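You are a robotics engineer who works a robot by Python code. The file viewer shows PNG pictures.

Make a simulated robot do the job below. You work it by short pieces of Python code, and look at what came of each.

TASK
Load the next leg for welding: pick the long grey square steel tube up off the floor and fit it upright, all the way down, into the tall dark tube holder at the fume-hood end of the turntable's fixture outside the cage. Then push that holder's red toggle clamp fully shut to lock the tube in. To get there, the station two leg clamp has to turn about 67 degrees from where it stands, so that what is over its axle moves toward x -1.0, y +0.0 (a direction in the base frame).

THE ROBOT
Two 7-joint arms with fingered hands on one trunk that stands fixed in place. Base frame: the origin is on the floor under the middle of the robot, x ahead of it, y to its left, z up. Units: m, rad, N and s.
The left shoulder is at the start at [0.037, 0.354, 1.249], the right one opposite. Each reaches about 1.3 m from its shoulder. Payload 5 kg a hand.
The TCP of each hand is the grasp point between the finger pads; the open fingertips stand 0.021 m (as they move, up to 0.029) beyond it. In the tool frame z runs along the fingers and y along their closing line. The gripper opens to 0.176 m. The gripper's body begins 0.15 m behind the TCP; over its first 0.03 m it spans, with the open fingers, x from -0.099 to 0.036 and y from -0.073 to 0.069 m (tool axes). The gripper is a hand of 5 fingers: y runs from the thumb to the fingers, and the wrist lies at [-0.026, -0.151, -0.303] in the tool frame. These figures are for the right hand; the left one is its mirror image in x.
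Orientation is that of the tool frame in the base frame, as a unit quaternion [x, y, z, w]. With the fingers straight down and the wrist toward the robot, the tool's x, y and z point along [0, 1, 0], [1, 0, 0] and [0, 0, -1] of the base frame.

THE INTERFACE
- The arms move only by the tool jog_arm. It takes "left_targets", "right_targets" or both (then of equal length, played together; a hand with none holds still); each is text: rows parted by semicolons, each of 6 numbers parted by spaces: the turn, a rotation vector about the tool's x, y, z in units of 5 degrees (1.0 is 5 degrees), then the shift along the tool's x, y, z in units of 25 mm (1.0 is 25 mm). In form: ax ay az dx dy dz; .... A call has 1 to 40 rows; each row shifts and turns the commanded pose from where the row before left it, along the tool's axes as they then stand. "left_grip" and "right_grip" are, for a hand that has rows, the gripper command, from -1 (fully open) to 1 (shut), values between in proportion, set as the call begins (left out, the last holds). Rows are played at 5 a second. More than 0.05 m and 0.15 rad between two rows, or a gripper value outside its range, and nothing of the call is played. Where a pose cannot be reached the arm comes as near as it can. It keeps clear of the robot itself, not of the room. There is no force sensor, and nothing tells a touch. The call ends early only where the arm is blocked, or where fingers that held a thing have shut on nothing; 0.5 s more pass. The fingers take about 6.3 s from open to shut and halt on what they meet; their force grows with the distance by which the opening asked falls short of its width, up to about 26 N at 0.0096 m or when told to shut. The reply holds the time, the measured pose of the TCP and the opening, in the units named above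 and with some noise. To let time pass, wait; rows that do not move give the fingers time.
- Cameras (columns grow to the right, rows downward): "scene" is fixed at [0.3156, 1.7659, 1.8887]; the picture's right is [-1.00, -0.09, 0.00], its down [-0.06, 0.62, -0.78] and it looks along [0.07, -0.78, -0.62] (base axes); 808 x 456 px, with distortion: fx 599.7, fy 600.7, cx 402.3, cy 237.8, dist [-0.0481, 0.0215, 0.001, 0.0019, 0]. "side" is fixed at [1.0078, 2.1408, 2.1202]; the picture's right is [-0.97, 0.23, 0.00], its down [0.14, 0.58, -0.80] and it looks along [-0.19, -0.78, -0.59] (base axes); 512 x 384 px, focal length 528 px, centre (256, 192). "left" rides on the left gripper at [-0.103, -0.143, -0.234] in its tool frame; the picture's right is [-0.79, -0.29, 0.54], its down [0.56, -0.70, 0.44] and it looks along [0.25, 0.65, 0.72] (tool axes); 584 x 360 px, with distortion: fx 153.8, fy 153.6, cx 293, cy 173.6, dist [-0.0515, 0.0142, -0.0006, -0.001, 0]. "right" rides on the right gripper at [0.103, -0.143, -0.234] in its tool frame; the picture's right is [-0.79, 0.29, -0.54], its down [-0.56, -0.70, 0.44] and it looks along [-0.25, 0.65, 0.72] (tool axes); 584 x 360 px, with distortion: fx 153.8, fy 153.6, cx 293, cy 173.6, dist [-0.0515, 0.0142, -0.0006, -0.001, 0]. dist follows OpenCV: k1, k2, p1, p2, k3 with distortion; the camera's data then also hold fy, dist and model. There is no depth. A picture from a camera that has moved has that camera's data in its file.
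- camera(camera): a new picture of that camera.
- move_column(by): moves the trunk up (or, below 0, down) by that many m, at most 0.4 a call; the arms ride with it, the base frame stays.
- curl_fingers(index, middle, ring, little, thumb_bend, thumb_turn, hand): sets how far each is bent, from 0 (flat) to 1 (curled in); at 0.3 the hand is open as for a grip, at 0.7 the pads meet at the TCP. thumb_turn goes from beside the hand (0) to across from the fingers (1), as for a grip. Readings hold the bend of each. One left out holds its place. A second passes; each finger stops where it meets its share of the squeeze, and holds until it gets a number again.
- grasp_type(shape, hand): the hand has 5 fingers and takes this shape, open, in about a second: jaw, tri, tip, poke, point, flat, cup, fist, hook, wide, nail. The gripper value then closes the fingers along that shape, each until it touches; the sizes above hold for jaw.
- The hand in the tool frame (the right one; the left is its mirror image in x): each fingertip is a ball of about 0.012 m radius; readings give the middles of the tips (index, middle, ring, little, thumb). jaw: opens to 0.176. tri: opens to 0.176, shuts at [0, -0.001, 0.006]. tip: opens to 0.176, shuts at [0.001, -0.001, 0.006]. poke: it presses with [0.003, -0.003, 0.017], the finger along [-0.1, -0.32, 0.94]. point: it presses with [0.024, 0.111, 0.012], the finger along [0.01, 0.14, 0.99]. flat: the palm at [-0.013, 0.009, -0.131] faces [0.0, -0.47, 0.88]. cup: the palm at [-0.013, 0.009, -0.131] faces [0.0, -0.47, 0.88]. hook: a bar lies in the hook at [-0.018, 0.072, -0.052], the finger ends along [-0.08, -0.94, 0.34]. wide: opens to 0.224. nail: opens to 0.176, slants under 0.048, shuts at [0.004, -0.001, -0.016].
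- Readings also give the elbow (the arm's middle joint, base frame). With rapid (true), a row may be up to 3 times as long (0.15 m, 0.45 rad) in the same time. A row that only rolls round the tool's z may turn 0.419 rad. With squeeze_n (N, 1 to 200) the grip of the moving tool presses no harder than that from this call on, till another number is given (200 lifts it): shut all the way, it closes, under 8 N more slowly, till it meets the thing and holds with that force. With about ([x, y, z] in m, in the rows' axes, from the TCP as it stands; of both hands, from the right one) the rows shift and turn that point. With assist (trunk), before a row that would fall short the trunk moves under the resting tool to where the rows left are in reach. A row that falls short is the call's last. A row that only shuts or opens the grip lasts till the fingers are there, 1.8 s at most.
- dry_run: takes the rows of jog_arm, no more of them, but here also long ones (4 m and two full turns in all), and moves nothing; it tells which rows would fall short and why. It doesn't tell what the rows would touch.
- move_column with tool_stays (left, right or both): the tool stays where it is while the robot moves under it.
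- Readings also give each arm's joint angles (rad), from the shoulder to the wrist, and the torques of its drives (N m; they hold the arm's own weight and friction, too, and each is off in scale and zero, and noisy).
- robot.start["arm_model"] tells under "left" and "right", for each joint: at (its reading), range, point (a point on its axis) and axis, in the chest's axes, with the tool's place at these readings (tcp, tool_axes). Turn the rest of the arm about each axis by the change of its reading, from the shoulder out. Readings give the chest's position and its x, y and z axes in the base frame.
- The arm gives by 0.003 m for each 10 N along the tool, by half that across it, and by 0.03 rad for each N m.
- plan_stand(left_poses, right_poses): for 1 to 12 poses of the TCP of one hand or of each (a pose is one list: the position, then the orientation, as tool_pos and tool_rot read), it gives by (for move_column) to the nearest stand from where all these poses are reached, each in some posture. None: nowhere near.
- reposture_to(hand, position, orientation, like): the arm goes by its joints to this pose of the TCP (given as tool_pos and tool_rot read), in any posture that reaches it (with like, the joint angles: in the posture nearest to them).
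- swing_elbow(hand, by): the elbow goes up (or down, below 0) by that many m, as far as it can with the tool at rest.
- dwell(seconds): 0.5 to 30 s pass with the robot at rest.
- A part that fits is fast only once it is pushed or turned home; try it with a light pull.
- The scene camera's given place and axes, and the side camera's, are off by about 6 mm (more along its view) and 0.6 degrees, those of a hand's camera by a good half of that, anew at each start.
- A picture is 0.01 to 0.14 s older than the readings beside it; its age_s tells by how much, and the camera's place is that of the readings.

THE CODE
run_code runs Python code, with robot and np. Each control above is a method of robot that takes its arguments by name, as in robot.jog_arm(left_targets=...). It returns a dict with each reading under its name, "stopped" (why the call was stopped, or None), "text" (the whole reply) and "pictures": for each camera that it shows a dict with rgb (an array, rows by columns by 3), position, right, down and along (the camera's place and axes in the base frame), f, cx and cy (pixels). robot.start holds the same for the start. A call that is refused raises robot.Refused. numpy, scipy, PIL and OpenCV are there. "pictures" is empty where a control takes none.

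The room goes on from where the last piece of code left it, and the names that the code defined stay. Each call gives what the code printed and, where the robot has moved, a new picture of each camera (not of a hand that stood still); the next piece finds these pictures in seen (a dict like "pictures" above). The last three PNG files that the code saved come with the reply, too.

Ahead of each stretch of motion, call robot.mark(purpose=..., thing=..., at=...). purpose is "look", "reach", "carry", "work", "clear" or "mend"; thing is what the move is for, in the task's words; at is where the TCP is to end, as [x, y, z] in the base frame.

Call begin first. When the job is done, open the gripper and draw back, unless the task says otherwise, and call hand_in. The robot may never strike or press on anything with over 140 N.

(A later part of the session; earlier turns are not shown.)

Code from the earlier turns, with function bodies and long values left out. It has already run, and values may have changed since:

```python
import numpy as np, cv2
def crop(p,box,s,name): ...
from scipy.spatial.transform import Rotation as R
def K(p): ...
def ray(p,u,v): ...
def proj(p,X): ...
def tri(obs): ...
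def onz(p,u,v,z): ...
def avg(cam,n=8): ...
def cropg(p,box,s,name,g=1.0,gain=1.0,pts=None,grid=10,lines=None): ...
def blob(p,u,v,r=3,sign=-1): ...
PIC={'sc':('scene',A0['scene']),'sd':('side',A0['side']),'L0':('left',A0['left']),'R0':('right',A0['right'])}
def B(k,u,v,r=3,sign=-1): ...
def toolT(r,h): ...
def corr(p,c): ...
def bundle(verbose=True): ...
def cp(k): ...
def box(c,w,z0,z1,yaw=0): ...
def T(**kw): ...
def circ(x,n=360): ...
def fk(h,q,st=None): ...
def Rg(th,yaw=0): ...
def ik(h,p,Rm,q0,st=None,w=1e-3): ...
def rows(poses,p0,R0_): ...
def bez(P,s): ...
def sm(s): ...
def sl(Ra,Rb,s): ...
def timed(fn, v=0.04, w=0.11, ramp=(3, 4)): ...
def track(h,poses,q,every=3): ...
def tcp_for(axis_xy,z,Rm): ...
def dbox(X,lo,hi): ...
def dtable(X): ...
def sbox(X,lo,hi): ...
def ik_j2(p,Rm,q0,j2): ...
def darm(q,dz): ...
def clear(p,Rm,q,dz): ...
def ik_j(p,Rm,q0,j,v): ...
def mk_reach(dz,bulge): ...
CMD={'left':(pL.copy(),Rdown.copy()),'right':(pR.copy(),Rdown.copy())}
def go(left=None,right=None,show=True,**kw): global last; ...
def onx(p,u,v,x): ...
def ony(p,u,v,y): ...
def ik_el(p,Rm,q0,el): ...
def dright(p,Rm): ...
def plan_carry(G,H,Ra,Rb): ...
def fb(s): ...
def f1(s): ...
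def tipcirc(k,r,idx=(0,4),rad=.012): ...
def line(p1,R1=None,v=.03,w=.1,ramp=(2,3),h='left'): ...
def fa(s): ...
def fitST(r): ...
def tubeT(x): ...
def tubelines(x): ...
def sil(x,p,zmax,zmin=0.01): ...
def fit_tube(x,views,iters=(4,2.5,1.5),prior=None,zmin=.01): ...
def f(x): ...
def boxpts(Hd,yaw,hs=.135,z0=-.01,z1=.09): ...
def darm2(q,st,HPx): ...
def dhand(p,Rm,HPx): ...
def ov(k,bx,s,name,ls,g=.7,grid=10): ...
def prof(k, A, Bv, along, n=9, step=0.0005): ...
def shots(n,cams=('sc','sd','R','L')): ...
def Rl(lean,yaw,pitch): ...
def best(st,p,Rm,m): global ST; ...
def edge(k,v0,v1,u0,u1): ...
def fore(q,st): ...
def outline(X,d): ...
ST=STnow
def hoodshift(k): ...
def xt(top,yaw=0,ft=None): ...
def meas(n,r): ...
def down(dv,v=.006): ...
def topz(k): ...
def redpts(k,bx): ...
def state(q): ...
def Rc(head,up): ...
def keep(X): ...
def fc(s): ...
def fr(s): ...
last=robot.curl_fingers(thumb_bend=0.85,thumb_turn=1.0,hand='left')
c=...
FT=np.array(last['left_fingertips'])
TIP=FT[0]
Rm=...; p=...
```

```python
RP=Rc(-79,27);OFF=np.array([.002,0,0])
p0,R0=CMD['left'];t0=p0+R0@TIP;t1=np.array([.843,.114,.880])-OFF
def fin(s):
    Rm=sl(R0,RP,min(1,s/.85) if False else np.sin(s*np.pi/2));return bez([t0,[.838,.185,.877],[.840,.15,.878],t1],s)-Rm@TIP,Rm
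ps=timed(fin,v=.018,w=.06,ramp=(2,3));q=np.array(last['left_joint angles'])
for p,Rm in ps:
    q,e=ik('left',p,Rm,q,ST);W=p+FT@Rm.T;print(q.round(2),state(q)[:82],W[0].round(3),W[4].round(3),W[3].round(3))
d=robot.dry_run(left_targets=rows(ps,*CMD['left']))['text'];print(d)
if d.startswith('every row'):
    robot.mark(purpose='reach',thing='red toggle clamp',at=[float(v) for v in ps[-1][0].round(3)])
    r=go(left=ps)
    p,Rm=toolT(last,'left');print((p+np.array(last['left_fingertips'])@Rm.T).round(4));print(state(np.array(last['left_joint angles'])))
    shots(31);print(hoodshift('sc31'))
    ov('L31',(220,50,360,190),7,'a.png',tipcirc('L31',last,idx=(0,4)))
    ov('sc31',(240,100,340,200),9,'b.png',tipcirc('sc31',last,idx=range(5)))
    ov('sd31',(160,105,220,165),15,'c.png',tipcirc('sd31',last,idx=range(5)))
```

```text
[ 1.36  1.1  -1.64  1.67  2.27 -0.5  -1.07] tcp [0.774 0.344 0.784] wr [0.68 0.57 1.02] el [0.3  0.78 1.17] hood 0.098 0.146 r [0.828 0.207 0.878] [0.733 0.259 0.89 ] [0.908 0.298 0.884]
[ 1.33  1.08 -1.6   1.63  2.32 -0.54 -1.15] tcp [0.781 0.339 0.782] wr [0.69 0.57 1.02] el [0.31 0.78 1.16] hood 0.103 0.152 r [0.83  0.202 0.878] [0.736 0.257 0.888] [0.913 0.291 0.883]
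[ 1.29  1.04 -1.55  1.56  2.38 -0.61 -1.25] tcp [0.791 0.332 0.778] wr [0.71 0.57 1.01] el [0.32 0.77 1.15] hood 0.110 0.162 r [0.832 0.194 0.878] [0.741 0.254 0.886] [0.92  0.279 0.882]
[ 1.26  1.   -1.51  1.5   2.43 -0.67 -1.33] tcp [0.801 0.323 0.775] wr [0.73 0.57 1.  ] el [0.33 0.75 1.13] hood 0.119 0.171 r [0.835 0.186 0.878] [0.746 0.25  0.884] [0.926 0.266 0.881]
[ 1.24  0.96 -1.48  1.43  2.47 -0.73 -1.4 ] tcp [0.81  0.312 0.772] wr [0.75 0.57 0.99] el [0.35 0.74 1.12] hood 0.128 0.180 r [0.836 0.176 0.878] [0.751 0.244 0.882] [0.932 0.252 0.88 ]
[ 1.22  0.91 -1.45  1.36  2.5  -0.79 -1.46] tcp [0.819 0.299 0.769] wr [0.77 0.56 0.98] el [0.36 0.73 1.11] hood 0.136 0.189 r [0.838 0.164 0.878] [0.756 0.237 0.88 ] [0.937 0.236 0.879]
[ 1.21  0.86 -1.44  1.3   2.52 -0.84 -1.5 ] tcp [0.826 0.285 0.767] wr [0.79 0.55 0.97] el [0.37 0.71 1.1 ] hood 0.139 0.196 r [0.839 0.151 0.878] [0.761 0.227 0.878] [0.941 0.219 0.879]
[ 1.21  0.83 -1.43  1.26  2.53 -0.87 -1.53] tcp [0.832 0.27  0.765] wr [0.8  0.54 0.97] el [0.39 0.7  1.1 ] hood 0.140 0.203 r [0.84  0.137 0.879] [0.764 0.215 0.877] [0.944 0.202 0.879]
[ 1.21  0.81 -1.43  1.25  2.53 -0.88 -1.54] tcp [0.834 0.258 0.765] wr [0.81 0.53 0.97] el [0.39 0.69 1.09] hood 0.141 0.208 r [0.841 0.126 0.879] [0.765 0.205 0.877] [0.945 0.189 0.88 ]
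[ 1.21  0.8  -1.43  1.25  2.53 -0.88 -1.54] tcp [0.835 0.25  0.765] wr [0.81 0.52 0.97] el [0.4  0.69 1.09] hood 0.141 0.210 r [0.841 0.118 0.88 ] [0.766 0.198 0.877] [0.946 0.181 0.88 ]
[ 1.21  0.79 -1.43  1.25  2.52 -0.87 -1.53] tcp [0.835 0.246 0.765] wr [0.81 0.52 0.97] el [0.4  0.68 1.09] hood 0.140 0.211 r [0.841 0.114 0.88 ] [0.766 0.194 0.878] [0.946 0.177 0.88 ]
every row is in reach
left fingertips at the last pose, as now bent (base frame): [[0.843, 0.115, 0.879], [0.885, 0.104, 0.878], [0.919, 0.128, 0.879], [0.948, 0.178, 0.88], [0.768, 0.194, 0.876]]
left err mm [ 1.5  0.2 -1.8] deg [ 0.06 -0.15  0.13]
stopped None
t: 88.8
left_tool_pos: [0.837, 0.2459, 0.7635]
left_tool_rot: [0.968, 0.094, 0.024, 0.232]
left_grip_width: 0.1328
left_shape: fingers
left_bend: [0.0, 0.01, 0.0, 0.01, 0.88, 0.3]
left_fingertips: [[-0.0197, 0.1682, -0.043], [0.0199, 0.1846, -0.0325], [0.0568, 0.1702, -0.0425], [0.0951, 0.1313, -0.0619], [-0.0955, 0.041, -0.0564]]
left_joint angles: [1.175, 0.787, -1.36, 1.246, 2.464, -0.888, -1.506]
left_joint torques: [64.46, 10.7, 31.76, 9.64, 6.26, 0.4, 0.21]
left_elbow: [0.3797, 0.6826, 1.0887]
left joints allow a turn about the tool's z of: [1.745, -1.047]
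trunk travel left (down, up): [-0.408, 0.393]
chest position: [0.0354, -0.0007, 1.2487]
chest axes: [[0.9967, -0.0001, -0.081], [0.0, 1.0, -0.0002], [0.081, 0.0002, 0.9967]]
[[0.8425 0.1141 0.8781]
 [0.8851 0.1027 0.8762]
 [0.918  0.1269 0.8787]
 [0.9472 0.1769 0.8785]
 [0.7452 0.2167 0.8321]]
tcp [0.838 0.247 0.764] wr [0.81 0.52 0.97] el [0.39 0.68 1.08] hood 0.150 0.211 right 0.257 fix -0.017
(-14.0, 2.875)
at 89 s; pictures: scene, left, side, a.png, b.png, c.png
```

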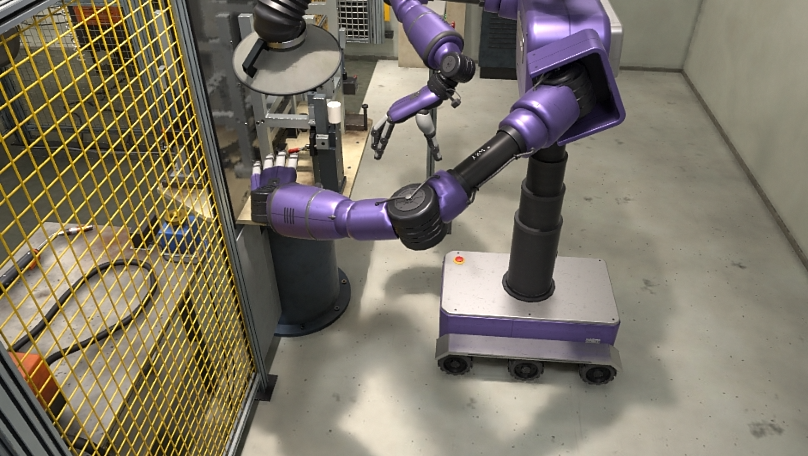

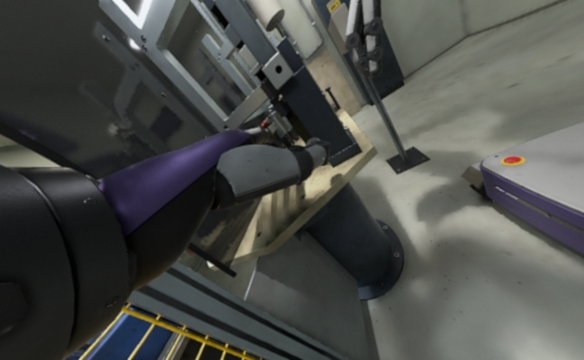

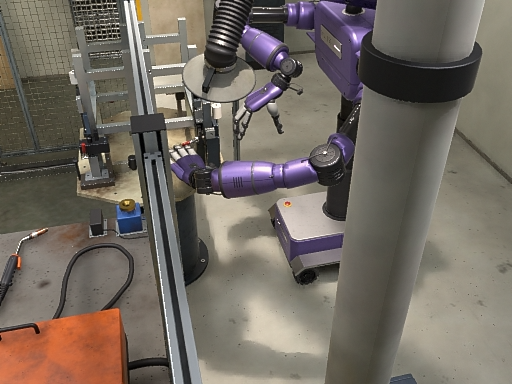

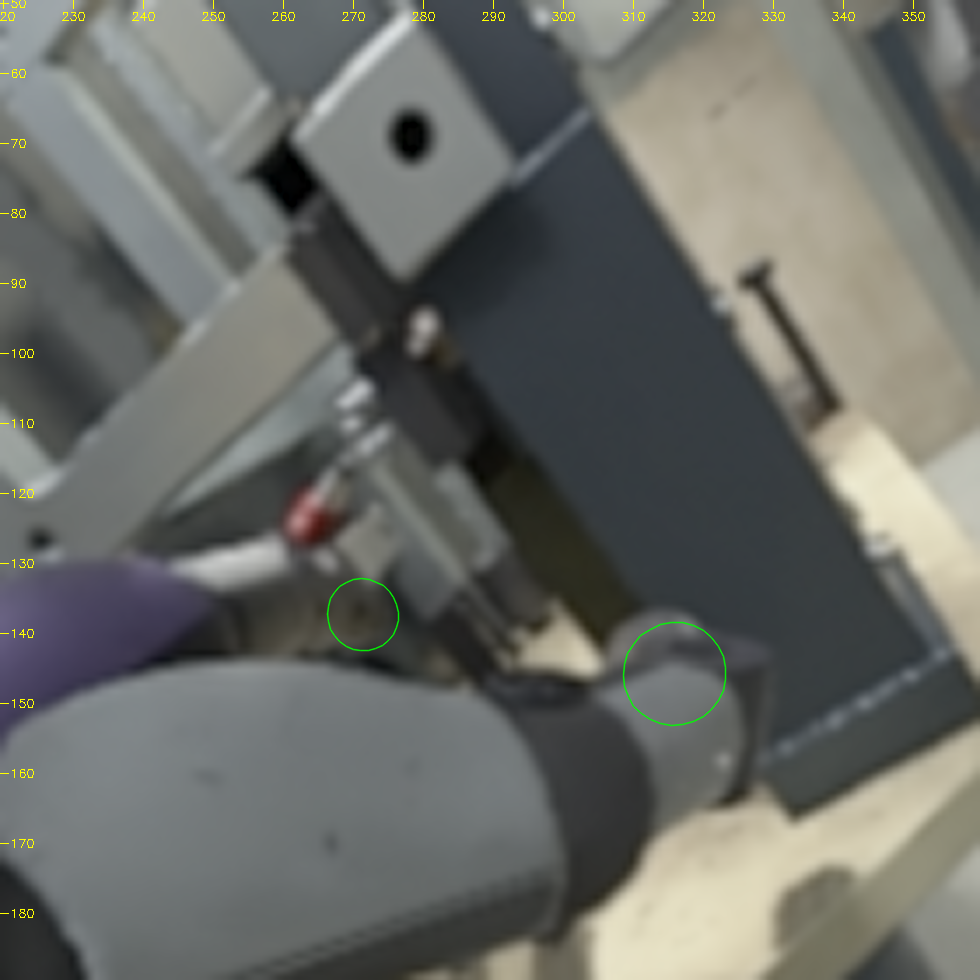

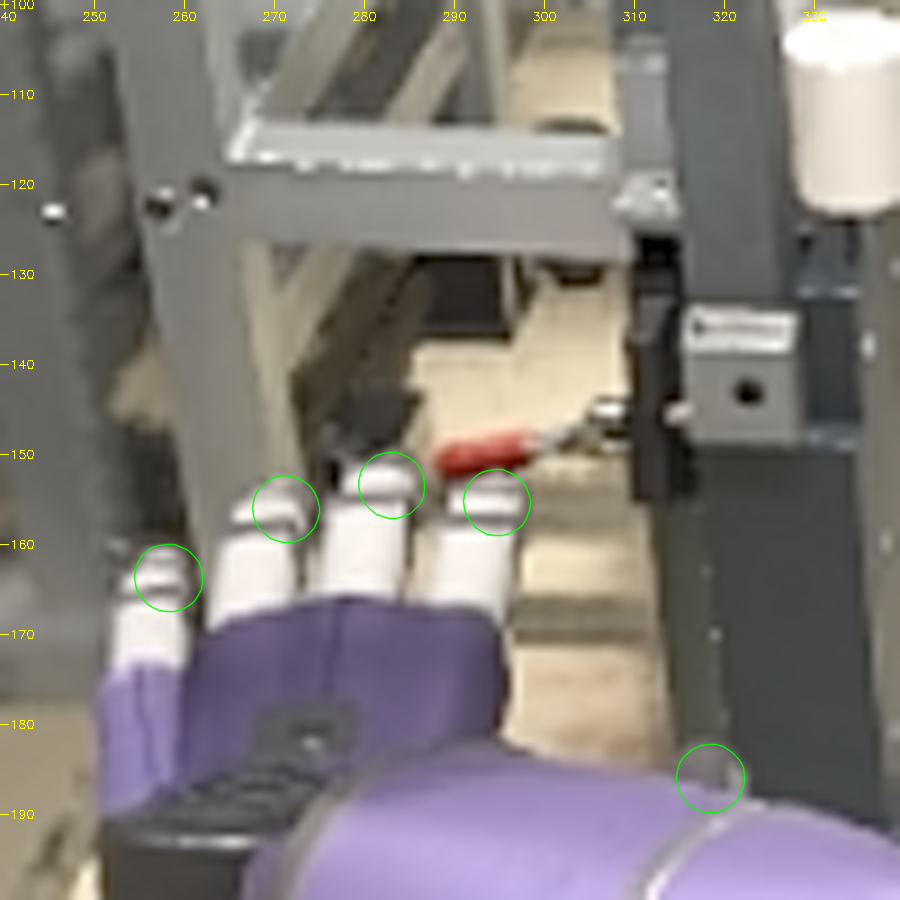

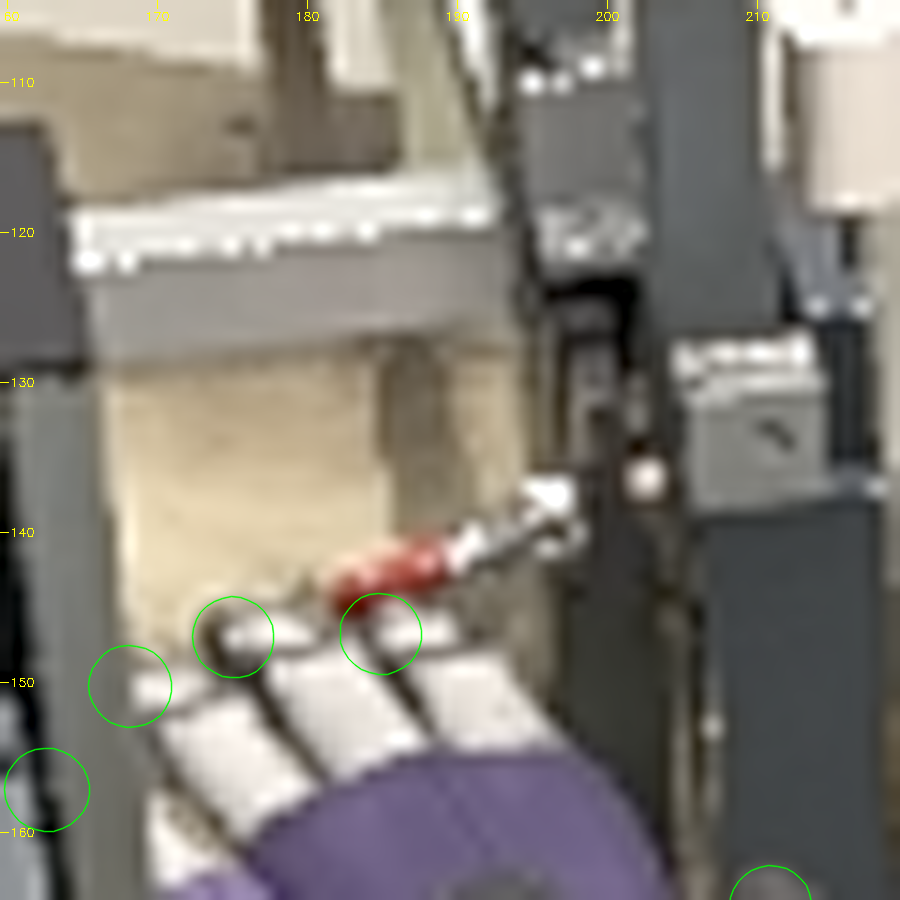

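```python
p30=np.array([0.7731,0.3455,0.7856]);R30m=R.from_quat([0.953,0.256,0.043,0.153]).as_matrix()
def ontool(k,u,v,p,Rm,x):
    o,d=ray(cp(k),u,v);o=Rm.T@(o-p);d=Rm.T@d;return o+d*(x-o[0])/d[0]
p,Rm=toolT(last,'left')
for nm,uv in (('mcp',(240,24)),('pip',(267,54)),('dip',(280,66)),('tip',(283,75))):
    t=ontool('R30',*uv,p30,R30m,-.019);print(nm,t.round(4),(p+Rm@t).round(4))
cropg(cp('R30'),(230,10,310,90),12,'a.png',g=.6)
cropg(cp('L31'),(235,90,305,160),14,'b.png',g=.55)
ov('R31',(220,20,360,150),7,'c.png',tipcirc('R31',last,idx=range(5)))
```

```text
mcp [-0.019   0.0493 -0.1395] [0.8142 0.2611 0.9101]
pip [-0.019   0.1155 -0.0901] [0.83   0.1812 0.8961]
dip [-0.019   0.155  -0.0663] [0.8389 0.1362 0.8928]
tip [-0.019   0.1685 -0.0426] [0.8433 0.1138 0.8779]
at 89 s; pictures: a.png, b.png, c.png
```

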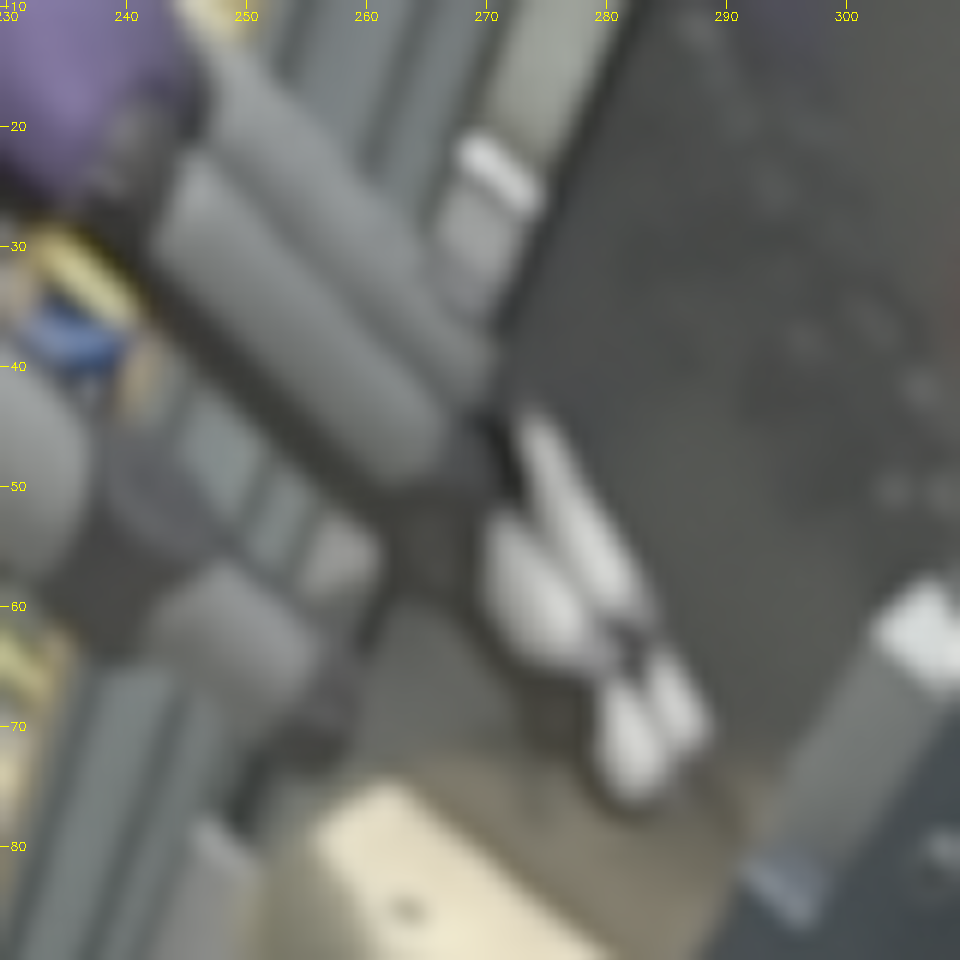

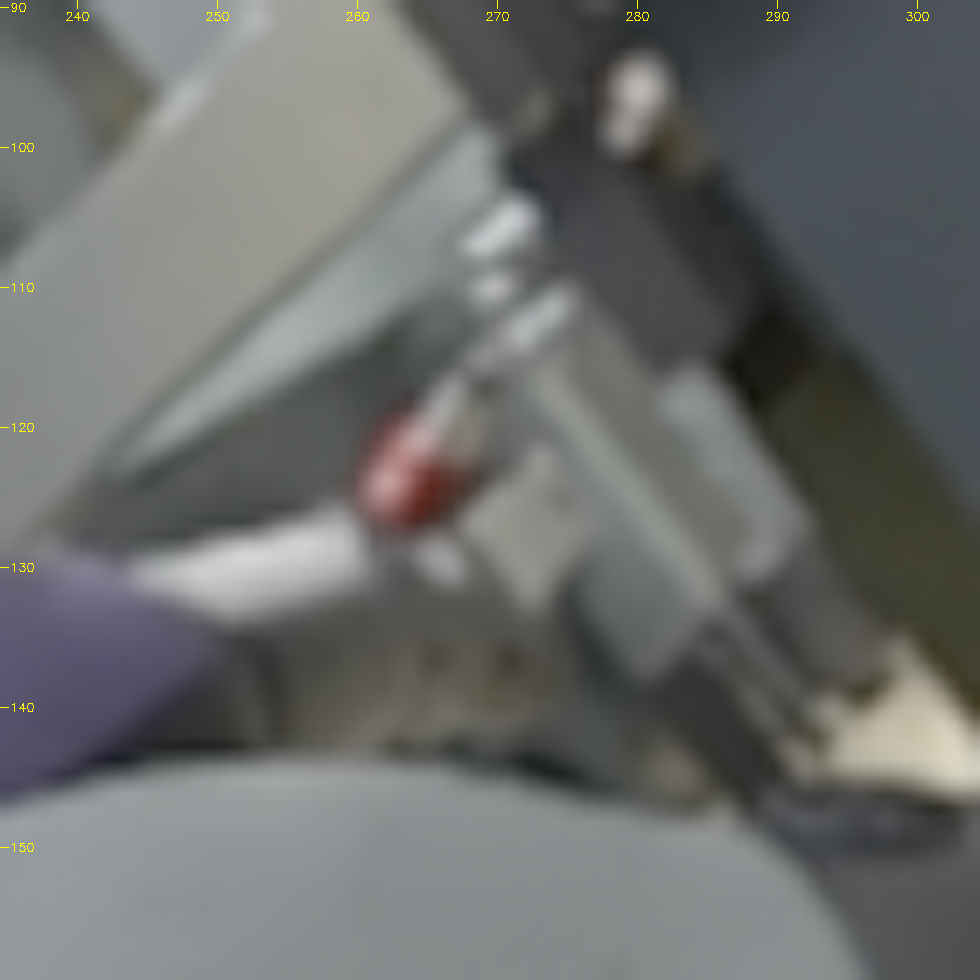

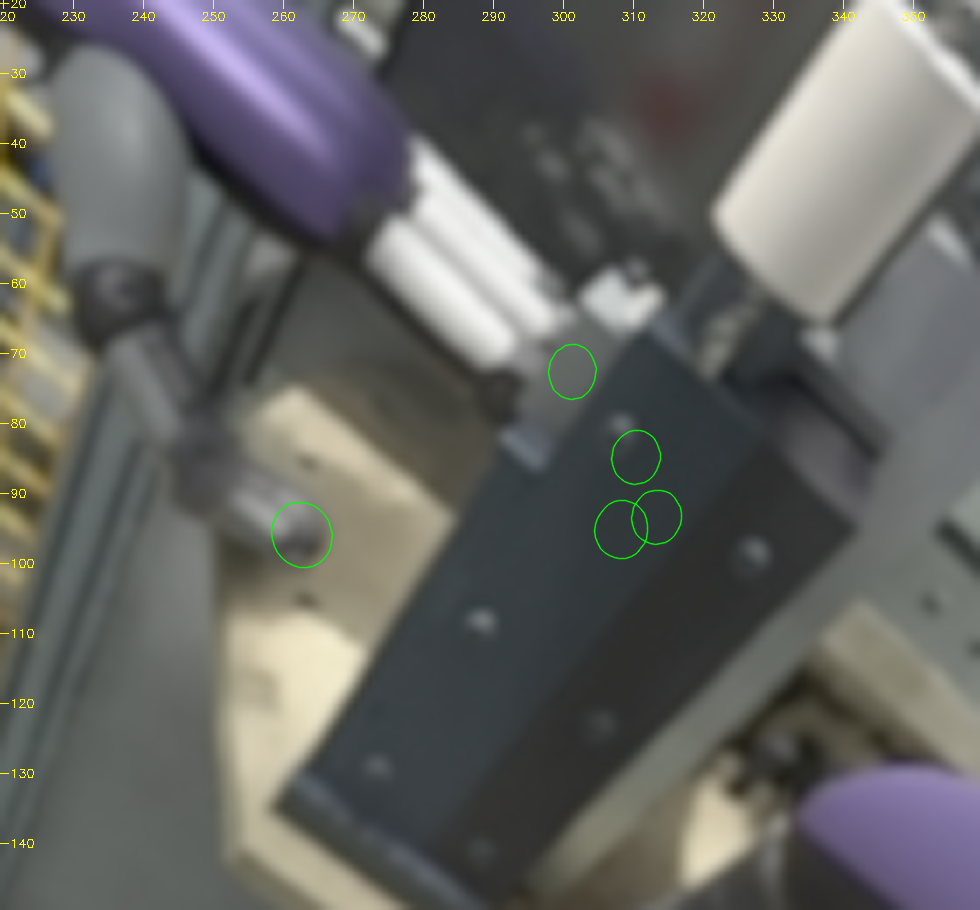

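```python
PV=np.array([.788,.921]);OFF=np.array([.0015,0,-.0018])
def tipat(th,r=.056,y=.108):
    a=np.radians(th);c=PV+r*np.array([np.cos(a),np.sin(a)])+.018*np.array([np.sin(a),-np.cos(a)])
    return np.array([c[0]+.004,y,c[1]-.005])
t0=CMD['left'][0]+RP@TIP;d0=t0-(tipat(-21)-OFF);print(d0)
def farc(s): return tipat(-21+53*s)-OFF+d0*(1-sm(s/.35))-RP@TIP,RP
ps=timed(farc,v=.008,ramp=(2,2));print(np.array([p+RP@TIP for p,_ in ps]).round(4))
robot.mark(purpose='work',thing='red toggle clamp',at=[float(v) for v in (tipat(56)-RP@TIP).round(3)])
r=go(left=ps)
p,Rm=toolT(last,'left');print((p+np.array(last['left_fingertips'])@Rm.T).round(4));print(state(np.array(last['left_joint angles'])))
shots(32);print(hoodshift('sc32'))
ov('L32',(220,70,340,190),8,'a.png',tipcirc('L32',last,idx=(0,4)))
ov('sc32',(260,95,340,175),11,'b.png',tipcirc('sc32',last,idx=(0,)))
ov('sd32',(160,105,220,165),15,'c.png',tipcirc('sd32',last,idx=(0,)))
```

```text
[ 0.00467012  0.006      -0.00092695]
[[0.8424 0.1137 0.8822]
 [0.8438 0.1118 0.8868]
 [0.8447 0.1086 0.8939]
 [0.847  0.108  0.9013]
 [0.8486 0.108  0.9089]
 [0.8493 0.108  0.9167]
 [0.8489 0.108  0.9245]
 [0.8481 0.108  0.9297]
 [0.8475 0.108  0.9322]]
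left err mm [ 3.4  1.7 -1.4] deg [ 0.19 -0.37  0.19]
stopped None
t: 91.1
left_tool_pos: [0.8454, 0.2414, 0.8161]
left_tool_rot: [0.968, 0.094, 0.026, 0.231]
left_grip_width: 0.1283
left_shape: fingers
left_bend: [0.0, 0.01, 0.0, 0.01, 0.87, 0.3]
left_fingertips: [[-0.0197, 0.1682, -0.043], [0.0199, 0.1846, -0.0325], [0.0568, 0.1702, -0.0425], [0.0951, 0.1313, -0.0619], [-0.0904, 0.0436, -0.058]]
left_joint angles: [1.237, 0.805, -1.365, 1.292, 2.447, -0.89, -1.426]
left_joint torques: [64.94, 9.22, 33.17, 7.13, 6.13, 0.96, 0.28]
left_elbow: [0.3834, 0.6902, 1.1108]
left joints allow a turn about the tool's z of: [1.92, -1.047]
trunk travel left (down, up): [-0.408, 0.393]
chest position: [0.0356, -0.0003, 1.2494]
chest axes: [[0.9968, 0.0, -0.0805], [0.0, 1.0, 0.0], [0.0805, 0.0, 0.9968]]
[[0.8506 0.1093 0.9304]
 [0.8933 0.098  0.9287]
 [0.9261 0.1222 0.9314]
 [0.9552 0.1723 0.9313]
 [0.7587 0.2113 0.8869]]
tcp [0.844 0.241 0.816] wr [0.82 0.51 1.02] el [0.4  0.69 1.1 ] hood 0.118 0.161 right 0.264 fix 0.026
(-14.0, 2.875)
at 91 s; pictures: scene, left, side, a.png, b.png, c.png
```

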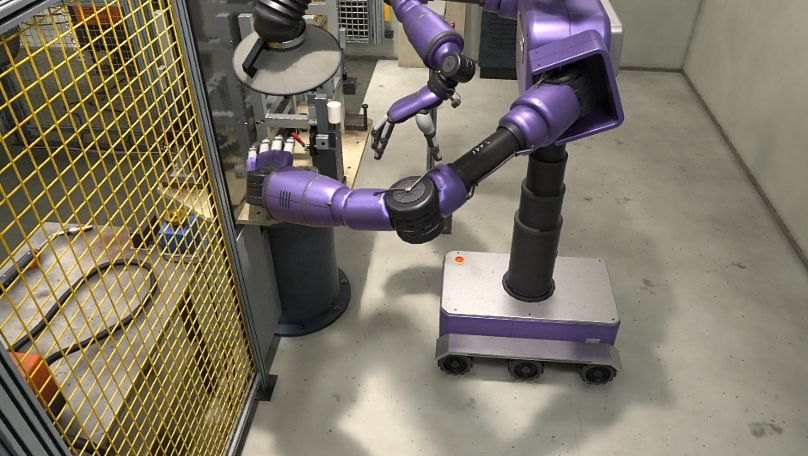

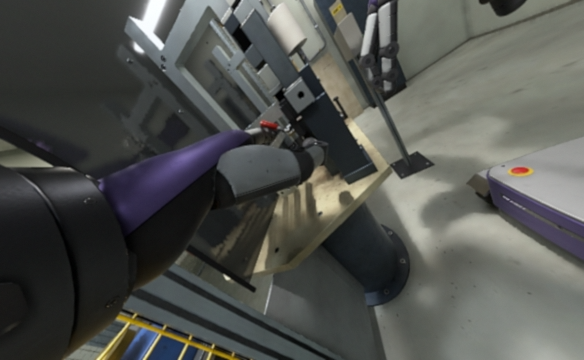

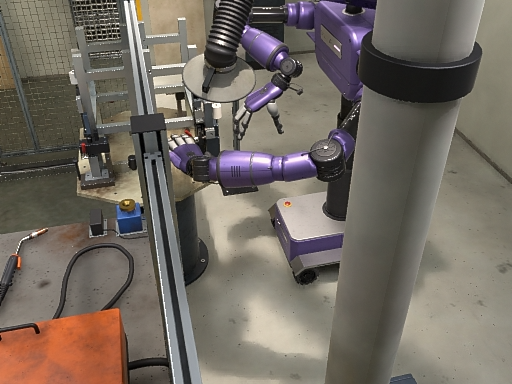

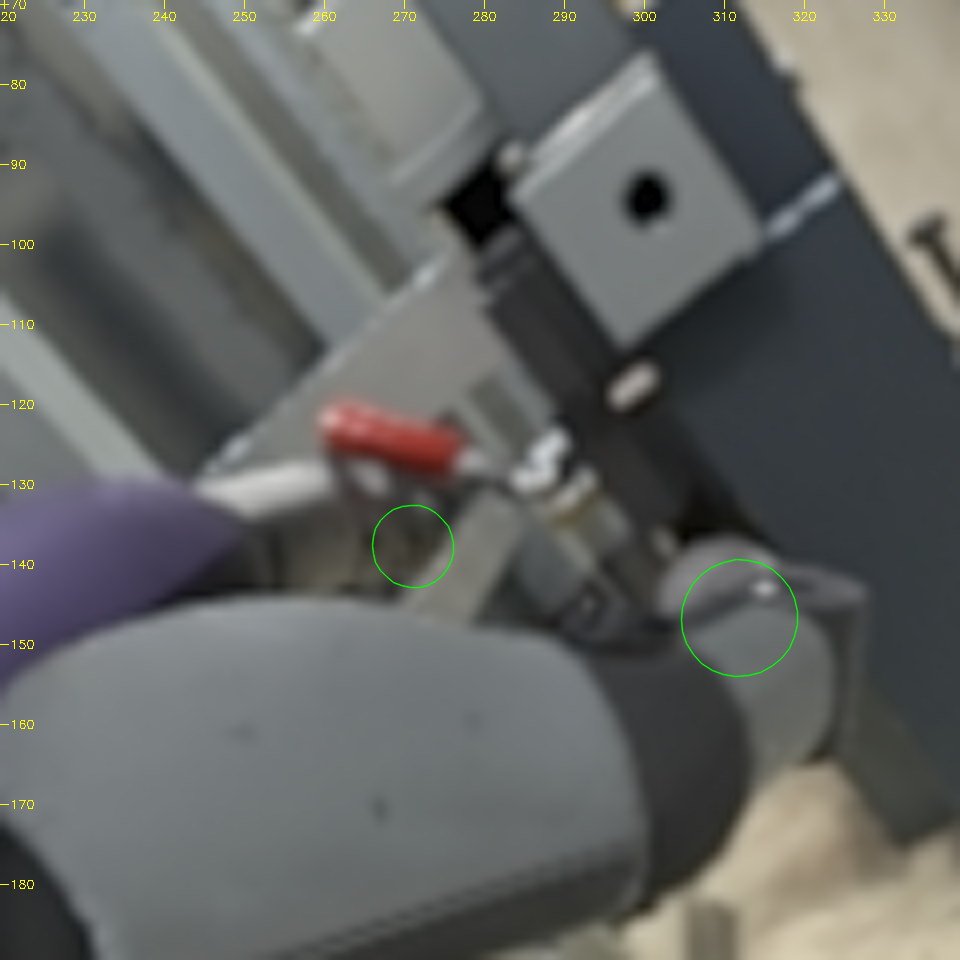

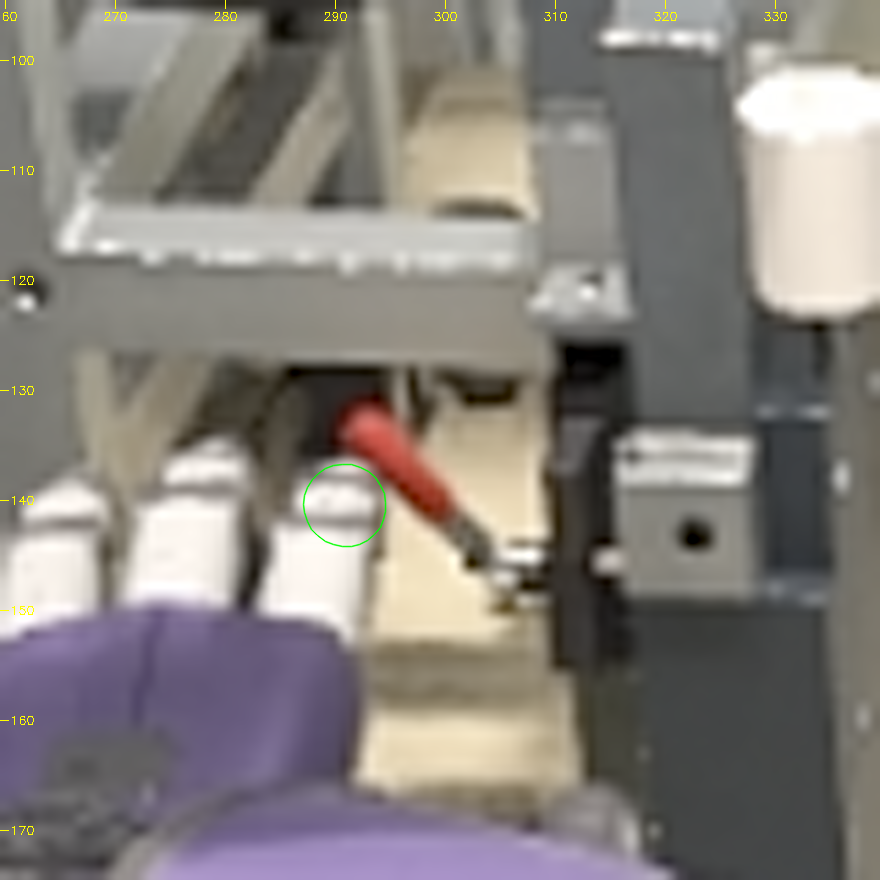

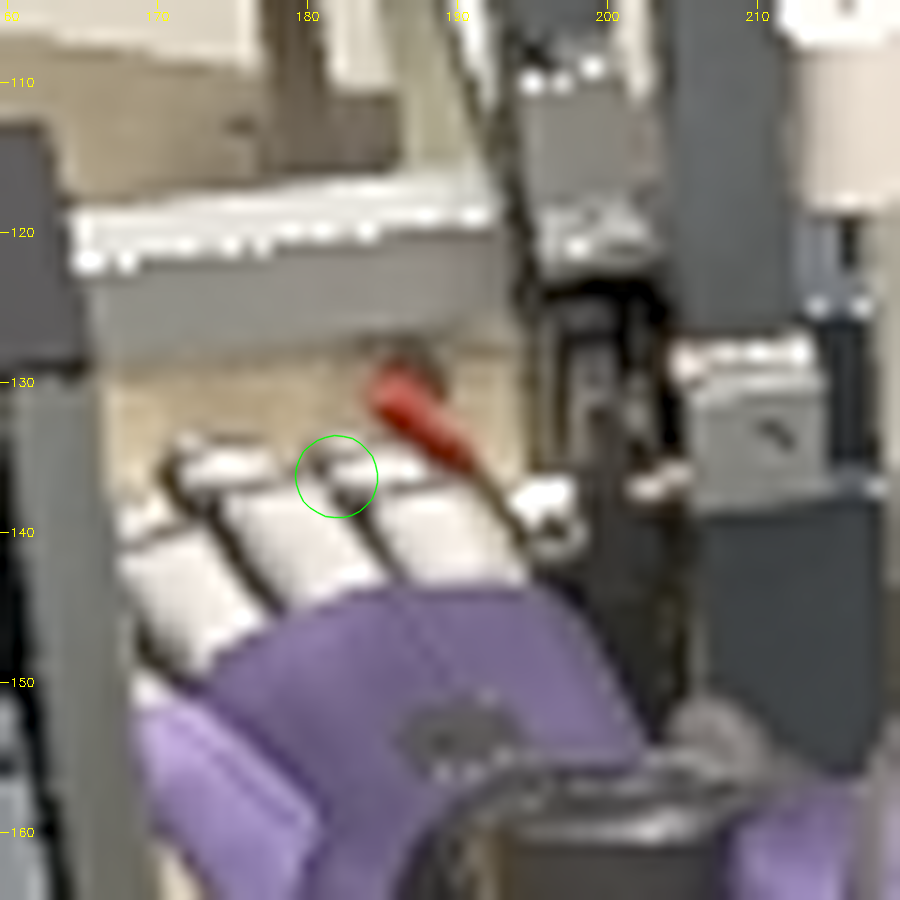

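```python
def hand_ang(k,bx,y=.129):
    a=PIC[k][1]['rgbf'][bx[1]:bx[3],bx[0]:bx[2]].astype(float)
    m=np.clip(a[...,0]-a[...,1]-.45*np.clip(a[...,1]-a[...,2],0,None)-18,0,None);m=np.minimum(m,.55*m.max())
    yy,xx=np.mgrid[bx[1]:bx[3],bx[0]:bx[2]];s=m>.1*m.max();pc=cp(k)
    P=np.array([ony(pc,u,v,y)[[0,2]] for u,v in zip(xx[s],yy[s])]);w=m[s]
    c=w@P/w.sum();d=P-c;ev,V=np.linalg.eigh((d.T*w)@d/w.sum());v=V[:,1]*np.sign(V[0,1]+V[1,1])
    return c.round(4),round(float(np.degrees(np.arctan2(v[1],v[0]))),1),(float((w*xx[s]).sum()/w.sum()),float((w*yy[s]).sum()/w.sum()))
SB=(283,120,312,160);DB=(178,120,200,150)
for k,bx in (('sc24',SB),('sc30',SB),('sd24',DB),('sd30',DB),('L30',(260,100,284,124)),('sc32',SB),('sd32',DB),('L32',(252,112,284,136))): print(k,hand_ang(k,bx))
print(T(sc32=hand_ang('sc32',SB)[2],sd32=hand_ang('sd32',DB)[2],L32=hand_ang('L32',(252,112,284,136))[2]))
print(ony(cp('sc32'),306,148.3,.129),ony(cp('sd32'),196.3,139.7,.129),ony(cp('L32'),289.3,131.6,.129))
print(topz('sc32'))
cropg(cp('L32'),(250,100,315,160),15,'a.png',g=.7)
cropg(cp('sc32'),(284,122,324,160),22,'b.png')
cropg(cp('sc30'),(284,122,324,160),22,'c.png')
```

```text
sc24 (array([0.8409, 0.9071]), -18.9, (293.06143337423293, 149.90900674982134))
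sc30 (array([0.841 , 0.9072]), -19.2, (293.0322445623038, 149.8780203027793))
sd24 (array([0.8397, 0.9063]), -19.0, (185.4269573801621, 142.92521884077996))
sd30 (array([0.8398, 0.9061]), -19.9, (185.40413232297925, 142.96996089885715))
L30 (array([0.8394, 0.9092]), -16.3, (272.2252339150837, 111.81665913274803))
sc32 (array([0.8268, 0.9578]), 52.9, (295.62066058305385, 136.1864828008246))
sd32 (array([0.8272, 0.9588]), 53.9, (187.31964716056243, 132.20172438804693))
L32 (array([0.8258, 0.9581]), 49.4, (268.34913299482685, 124.02225342827337))
(array([0.8268, 0.1278, 0.9578]), [array([ 0.1, -0.2]), array([0.1, 0. ]), array([-0.1,  0.3])])
[0.7974 0.129  0.9154] [0.7908 0.129  0.9159] [0.7995 0.129  0.9183]
[(1.0972, 27.3), (1.1012, 159.1), (1.1052, 82.3), (1.1178, 44.8), (1.1364, 27.9), (1.144, 53.8)]
at 91 s; pictures: a.png, b.png, c.png
```

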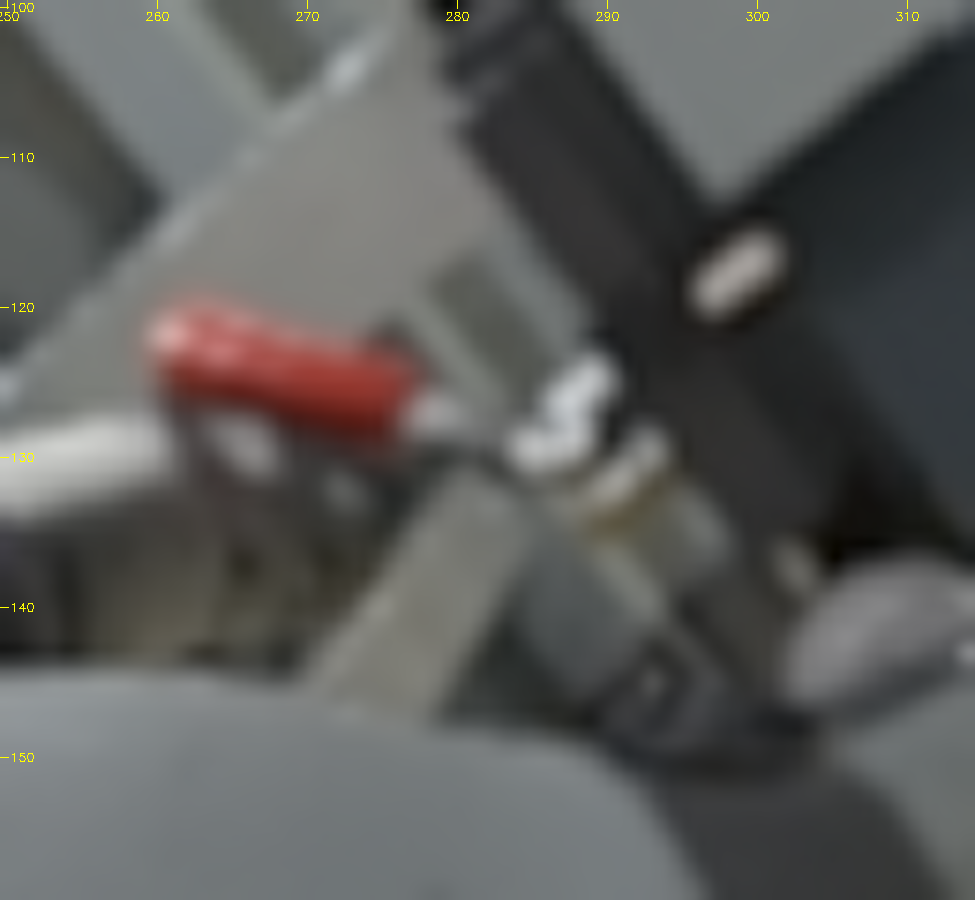

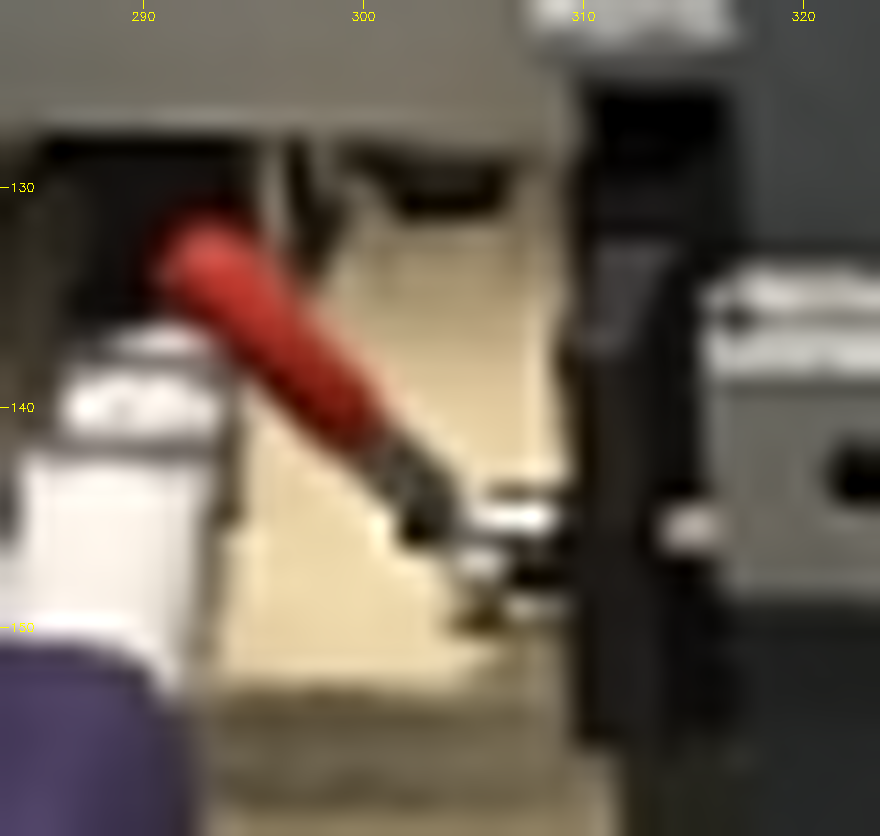

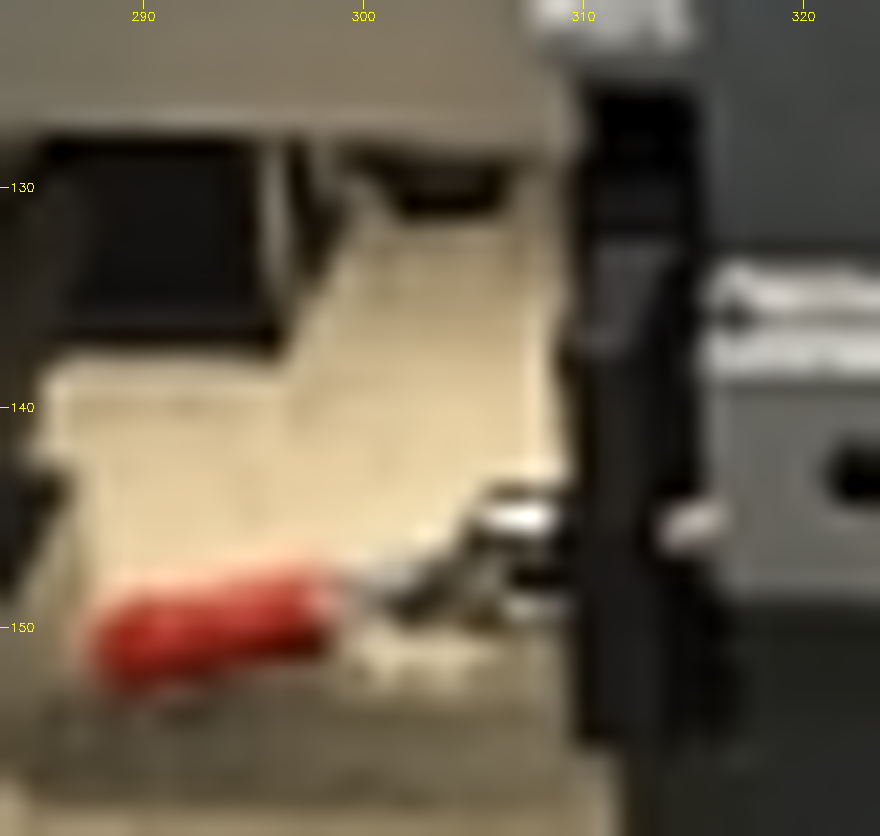

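```python
n_=np.array([-.788,0,.616]);a_=np.array([.616,0,.788]);p0=CMD['left'][0]
P3=p0+.014*n_+.011*a_
ps=timed(lambda s:(bez([p0,p0+[0,0,.009],P3],s),RP),v=.005,ramp=(1,2))
robot.mark(purpose='work',thing='red toggle clamp',at=[float(v) for v in P3.round(3)])
r=go(left=ps)
p,Rm=toolT(last,'left');print((p+np.array(last['left_fingertips'])@Rm.T).round(4));print(state(np.array(last['left_joint angles'])))
shots(33);print(hoodshift('sc33'))
for k,bx in (('sc33',SB),('sd33',DB),('L33',(252,112,296,146))): print(k,hand_ang(k,bx))
ov('L33',(250,100,325,170),13,'a.png',tipcirc('L33',last,idx=(0,4)))
ov('sc33',(284,122,324,160),22,'b.png',tipcirc('sc33',last,idx=(0,)))
ov('sd33',(160,105,220,165),15,'c.png',tipcirc('sd33',last,idx=(0,)))
```

```text
left err mm [ 4.2  3.  -5.1] deg [0.73 0.1  0.91]
stopped None
t: 92.5
left_tool_pos: [0.8419, 0.2427, 0.8297]
left_tool_rot: [0.969, 0.101, 0.024, 0.226]
left_grip_width: 0.1271
left_shape: fingers
left_bend: [0.02, 0.01, 0.0, 0.01, 0.87, 0.31]
left_fingertips: [[-0.0184, 0.1652, -0.0387], [0.0199, 0.1846, -0.0325], [0.0568, 0.1702, -0.0425], [0.0951, 0.1313, -0.0619], [-0.0893, 0.0426, -0.0582]]
left_joint angles: [1.269, 0.824, -1.391, 1.325, 2.443, -0.874, -1.384]
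left_joint torques: [68.83, 5.44, 35.69, 11.28, 8.04, 0.47, 0.3]
left_elbow: [0.3785, 0.6968, 1.1274]
left joints allow a turn about the tool's z of: [1.92, -1.047]
trunk travel left (down, up): [-0.408, 0.393]
chest position: [0.0361, 0.0, 1.2498]
chest axes: [[0.9967, 0.0, -0.0808], [0.0, 1.0, -0.0003], [0.0808, 0.0003, 0.9967]]
[[0.8509 0.1107 0.9375]
 [0.8925 0.0989 0.9405]
 [0.925  0.1235 0.9432]
 [0.9535 0.1739 0.9434]
 [0.757  0.2121 0.9007]]
tcp [0.841 0.243 0.83 ] wr [0.81 0.51 1.03] el [0.4  0.7  1.12] hood 0.104 0.144 right 0.266 fix 0.026
(-14.0, 2.875)
sc33 (array([0.8265, 0.9581]), 53.5, (295.6941816527139, 136.0982462253036))
sd33 (array([0.8286, 0.9612]), 50.7, (186.96534527542633, 131.7584787962801))
L33 (array([0.8242, 0.9576]), 49.8, (272.38443149331016, 128.52102814333784))
at 92 s; pictures: scene, left, side, a.png, b.png, c.png
```

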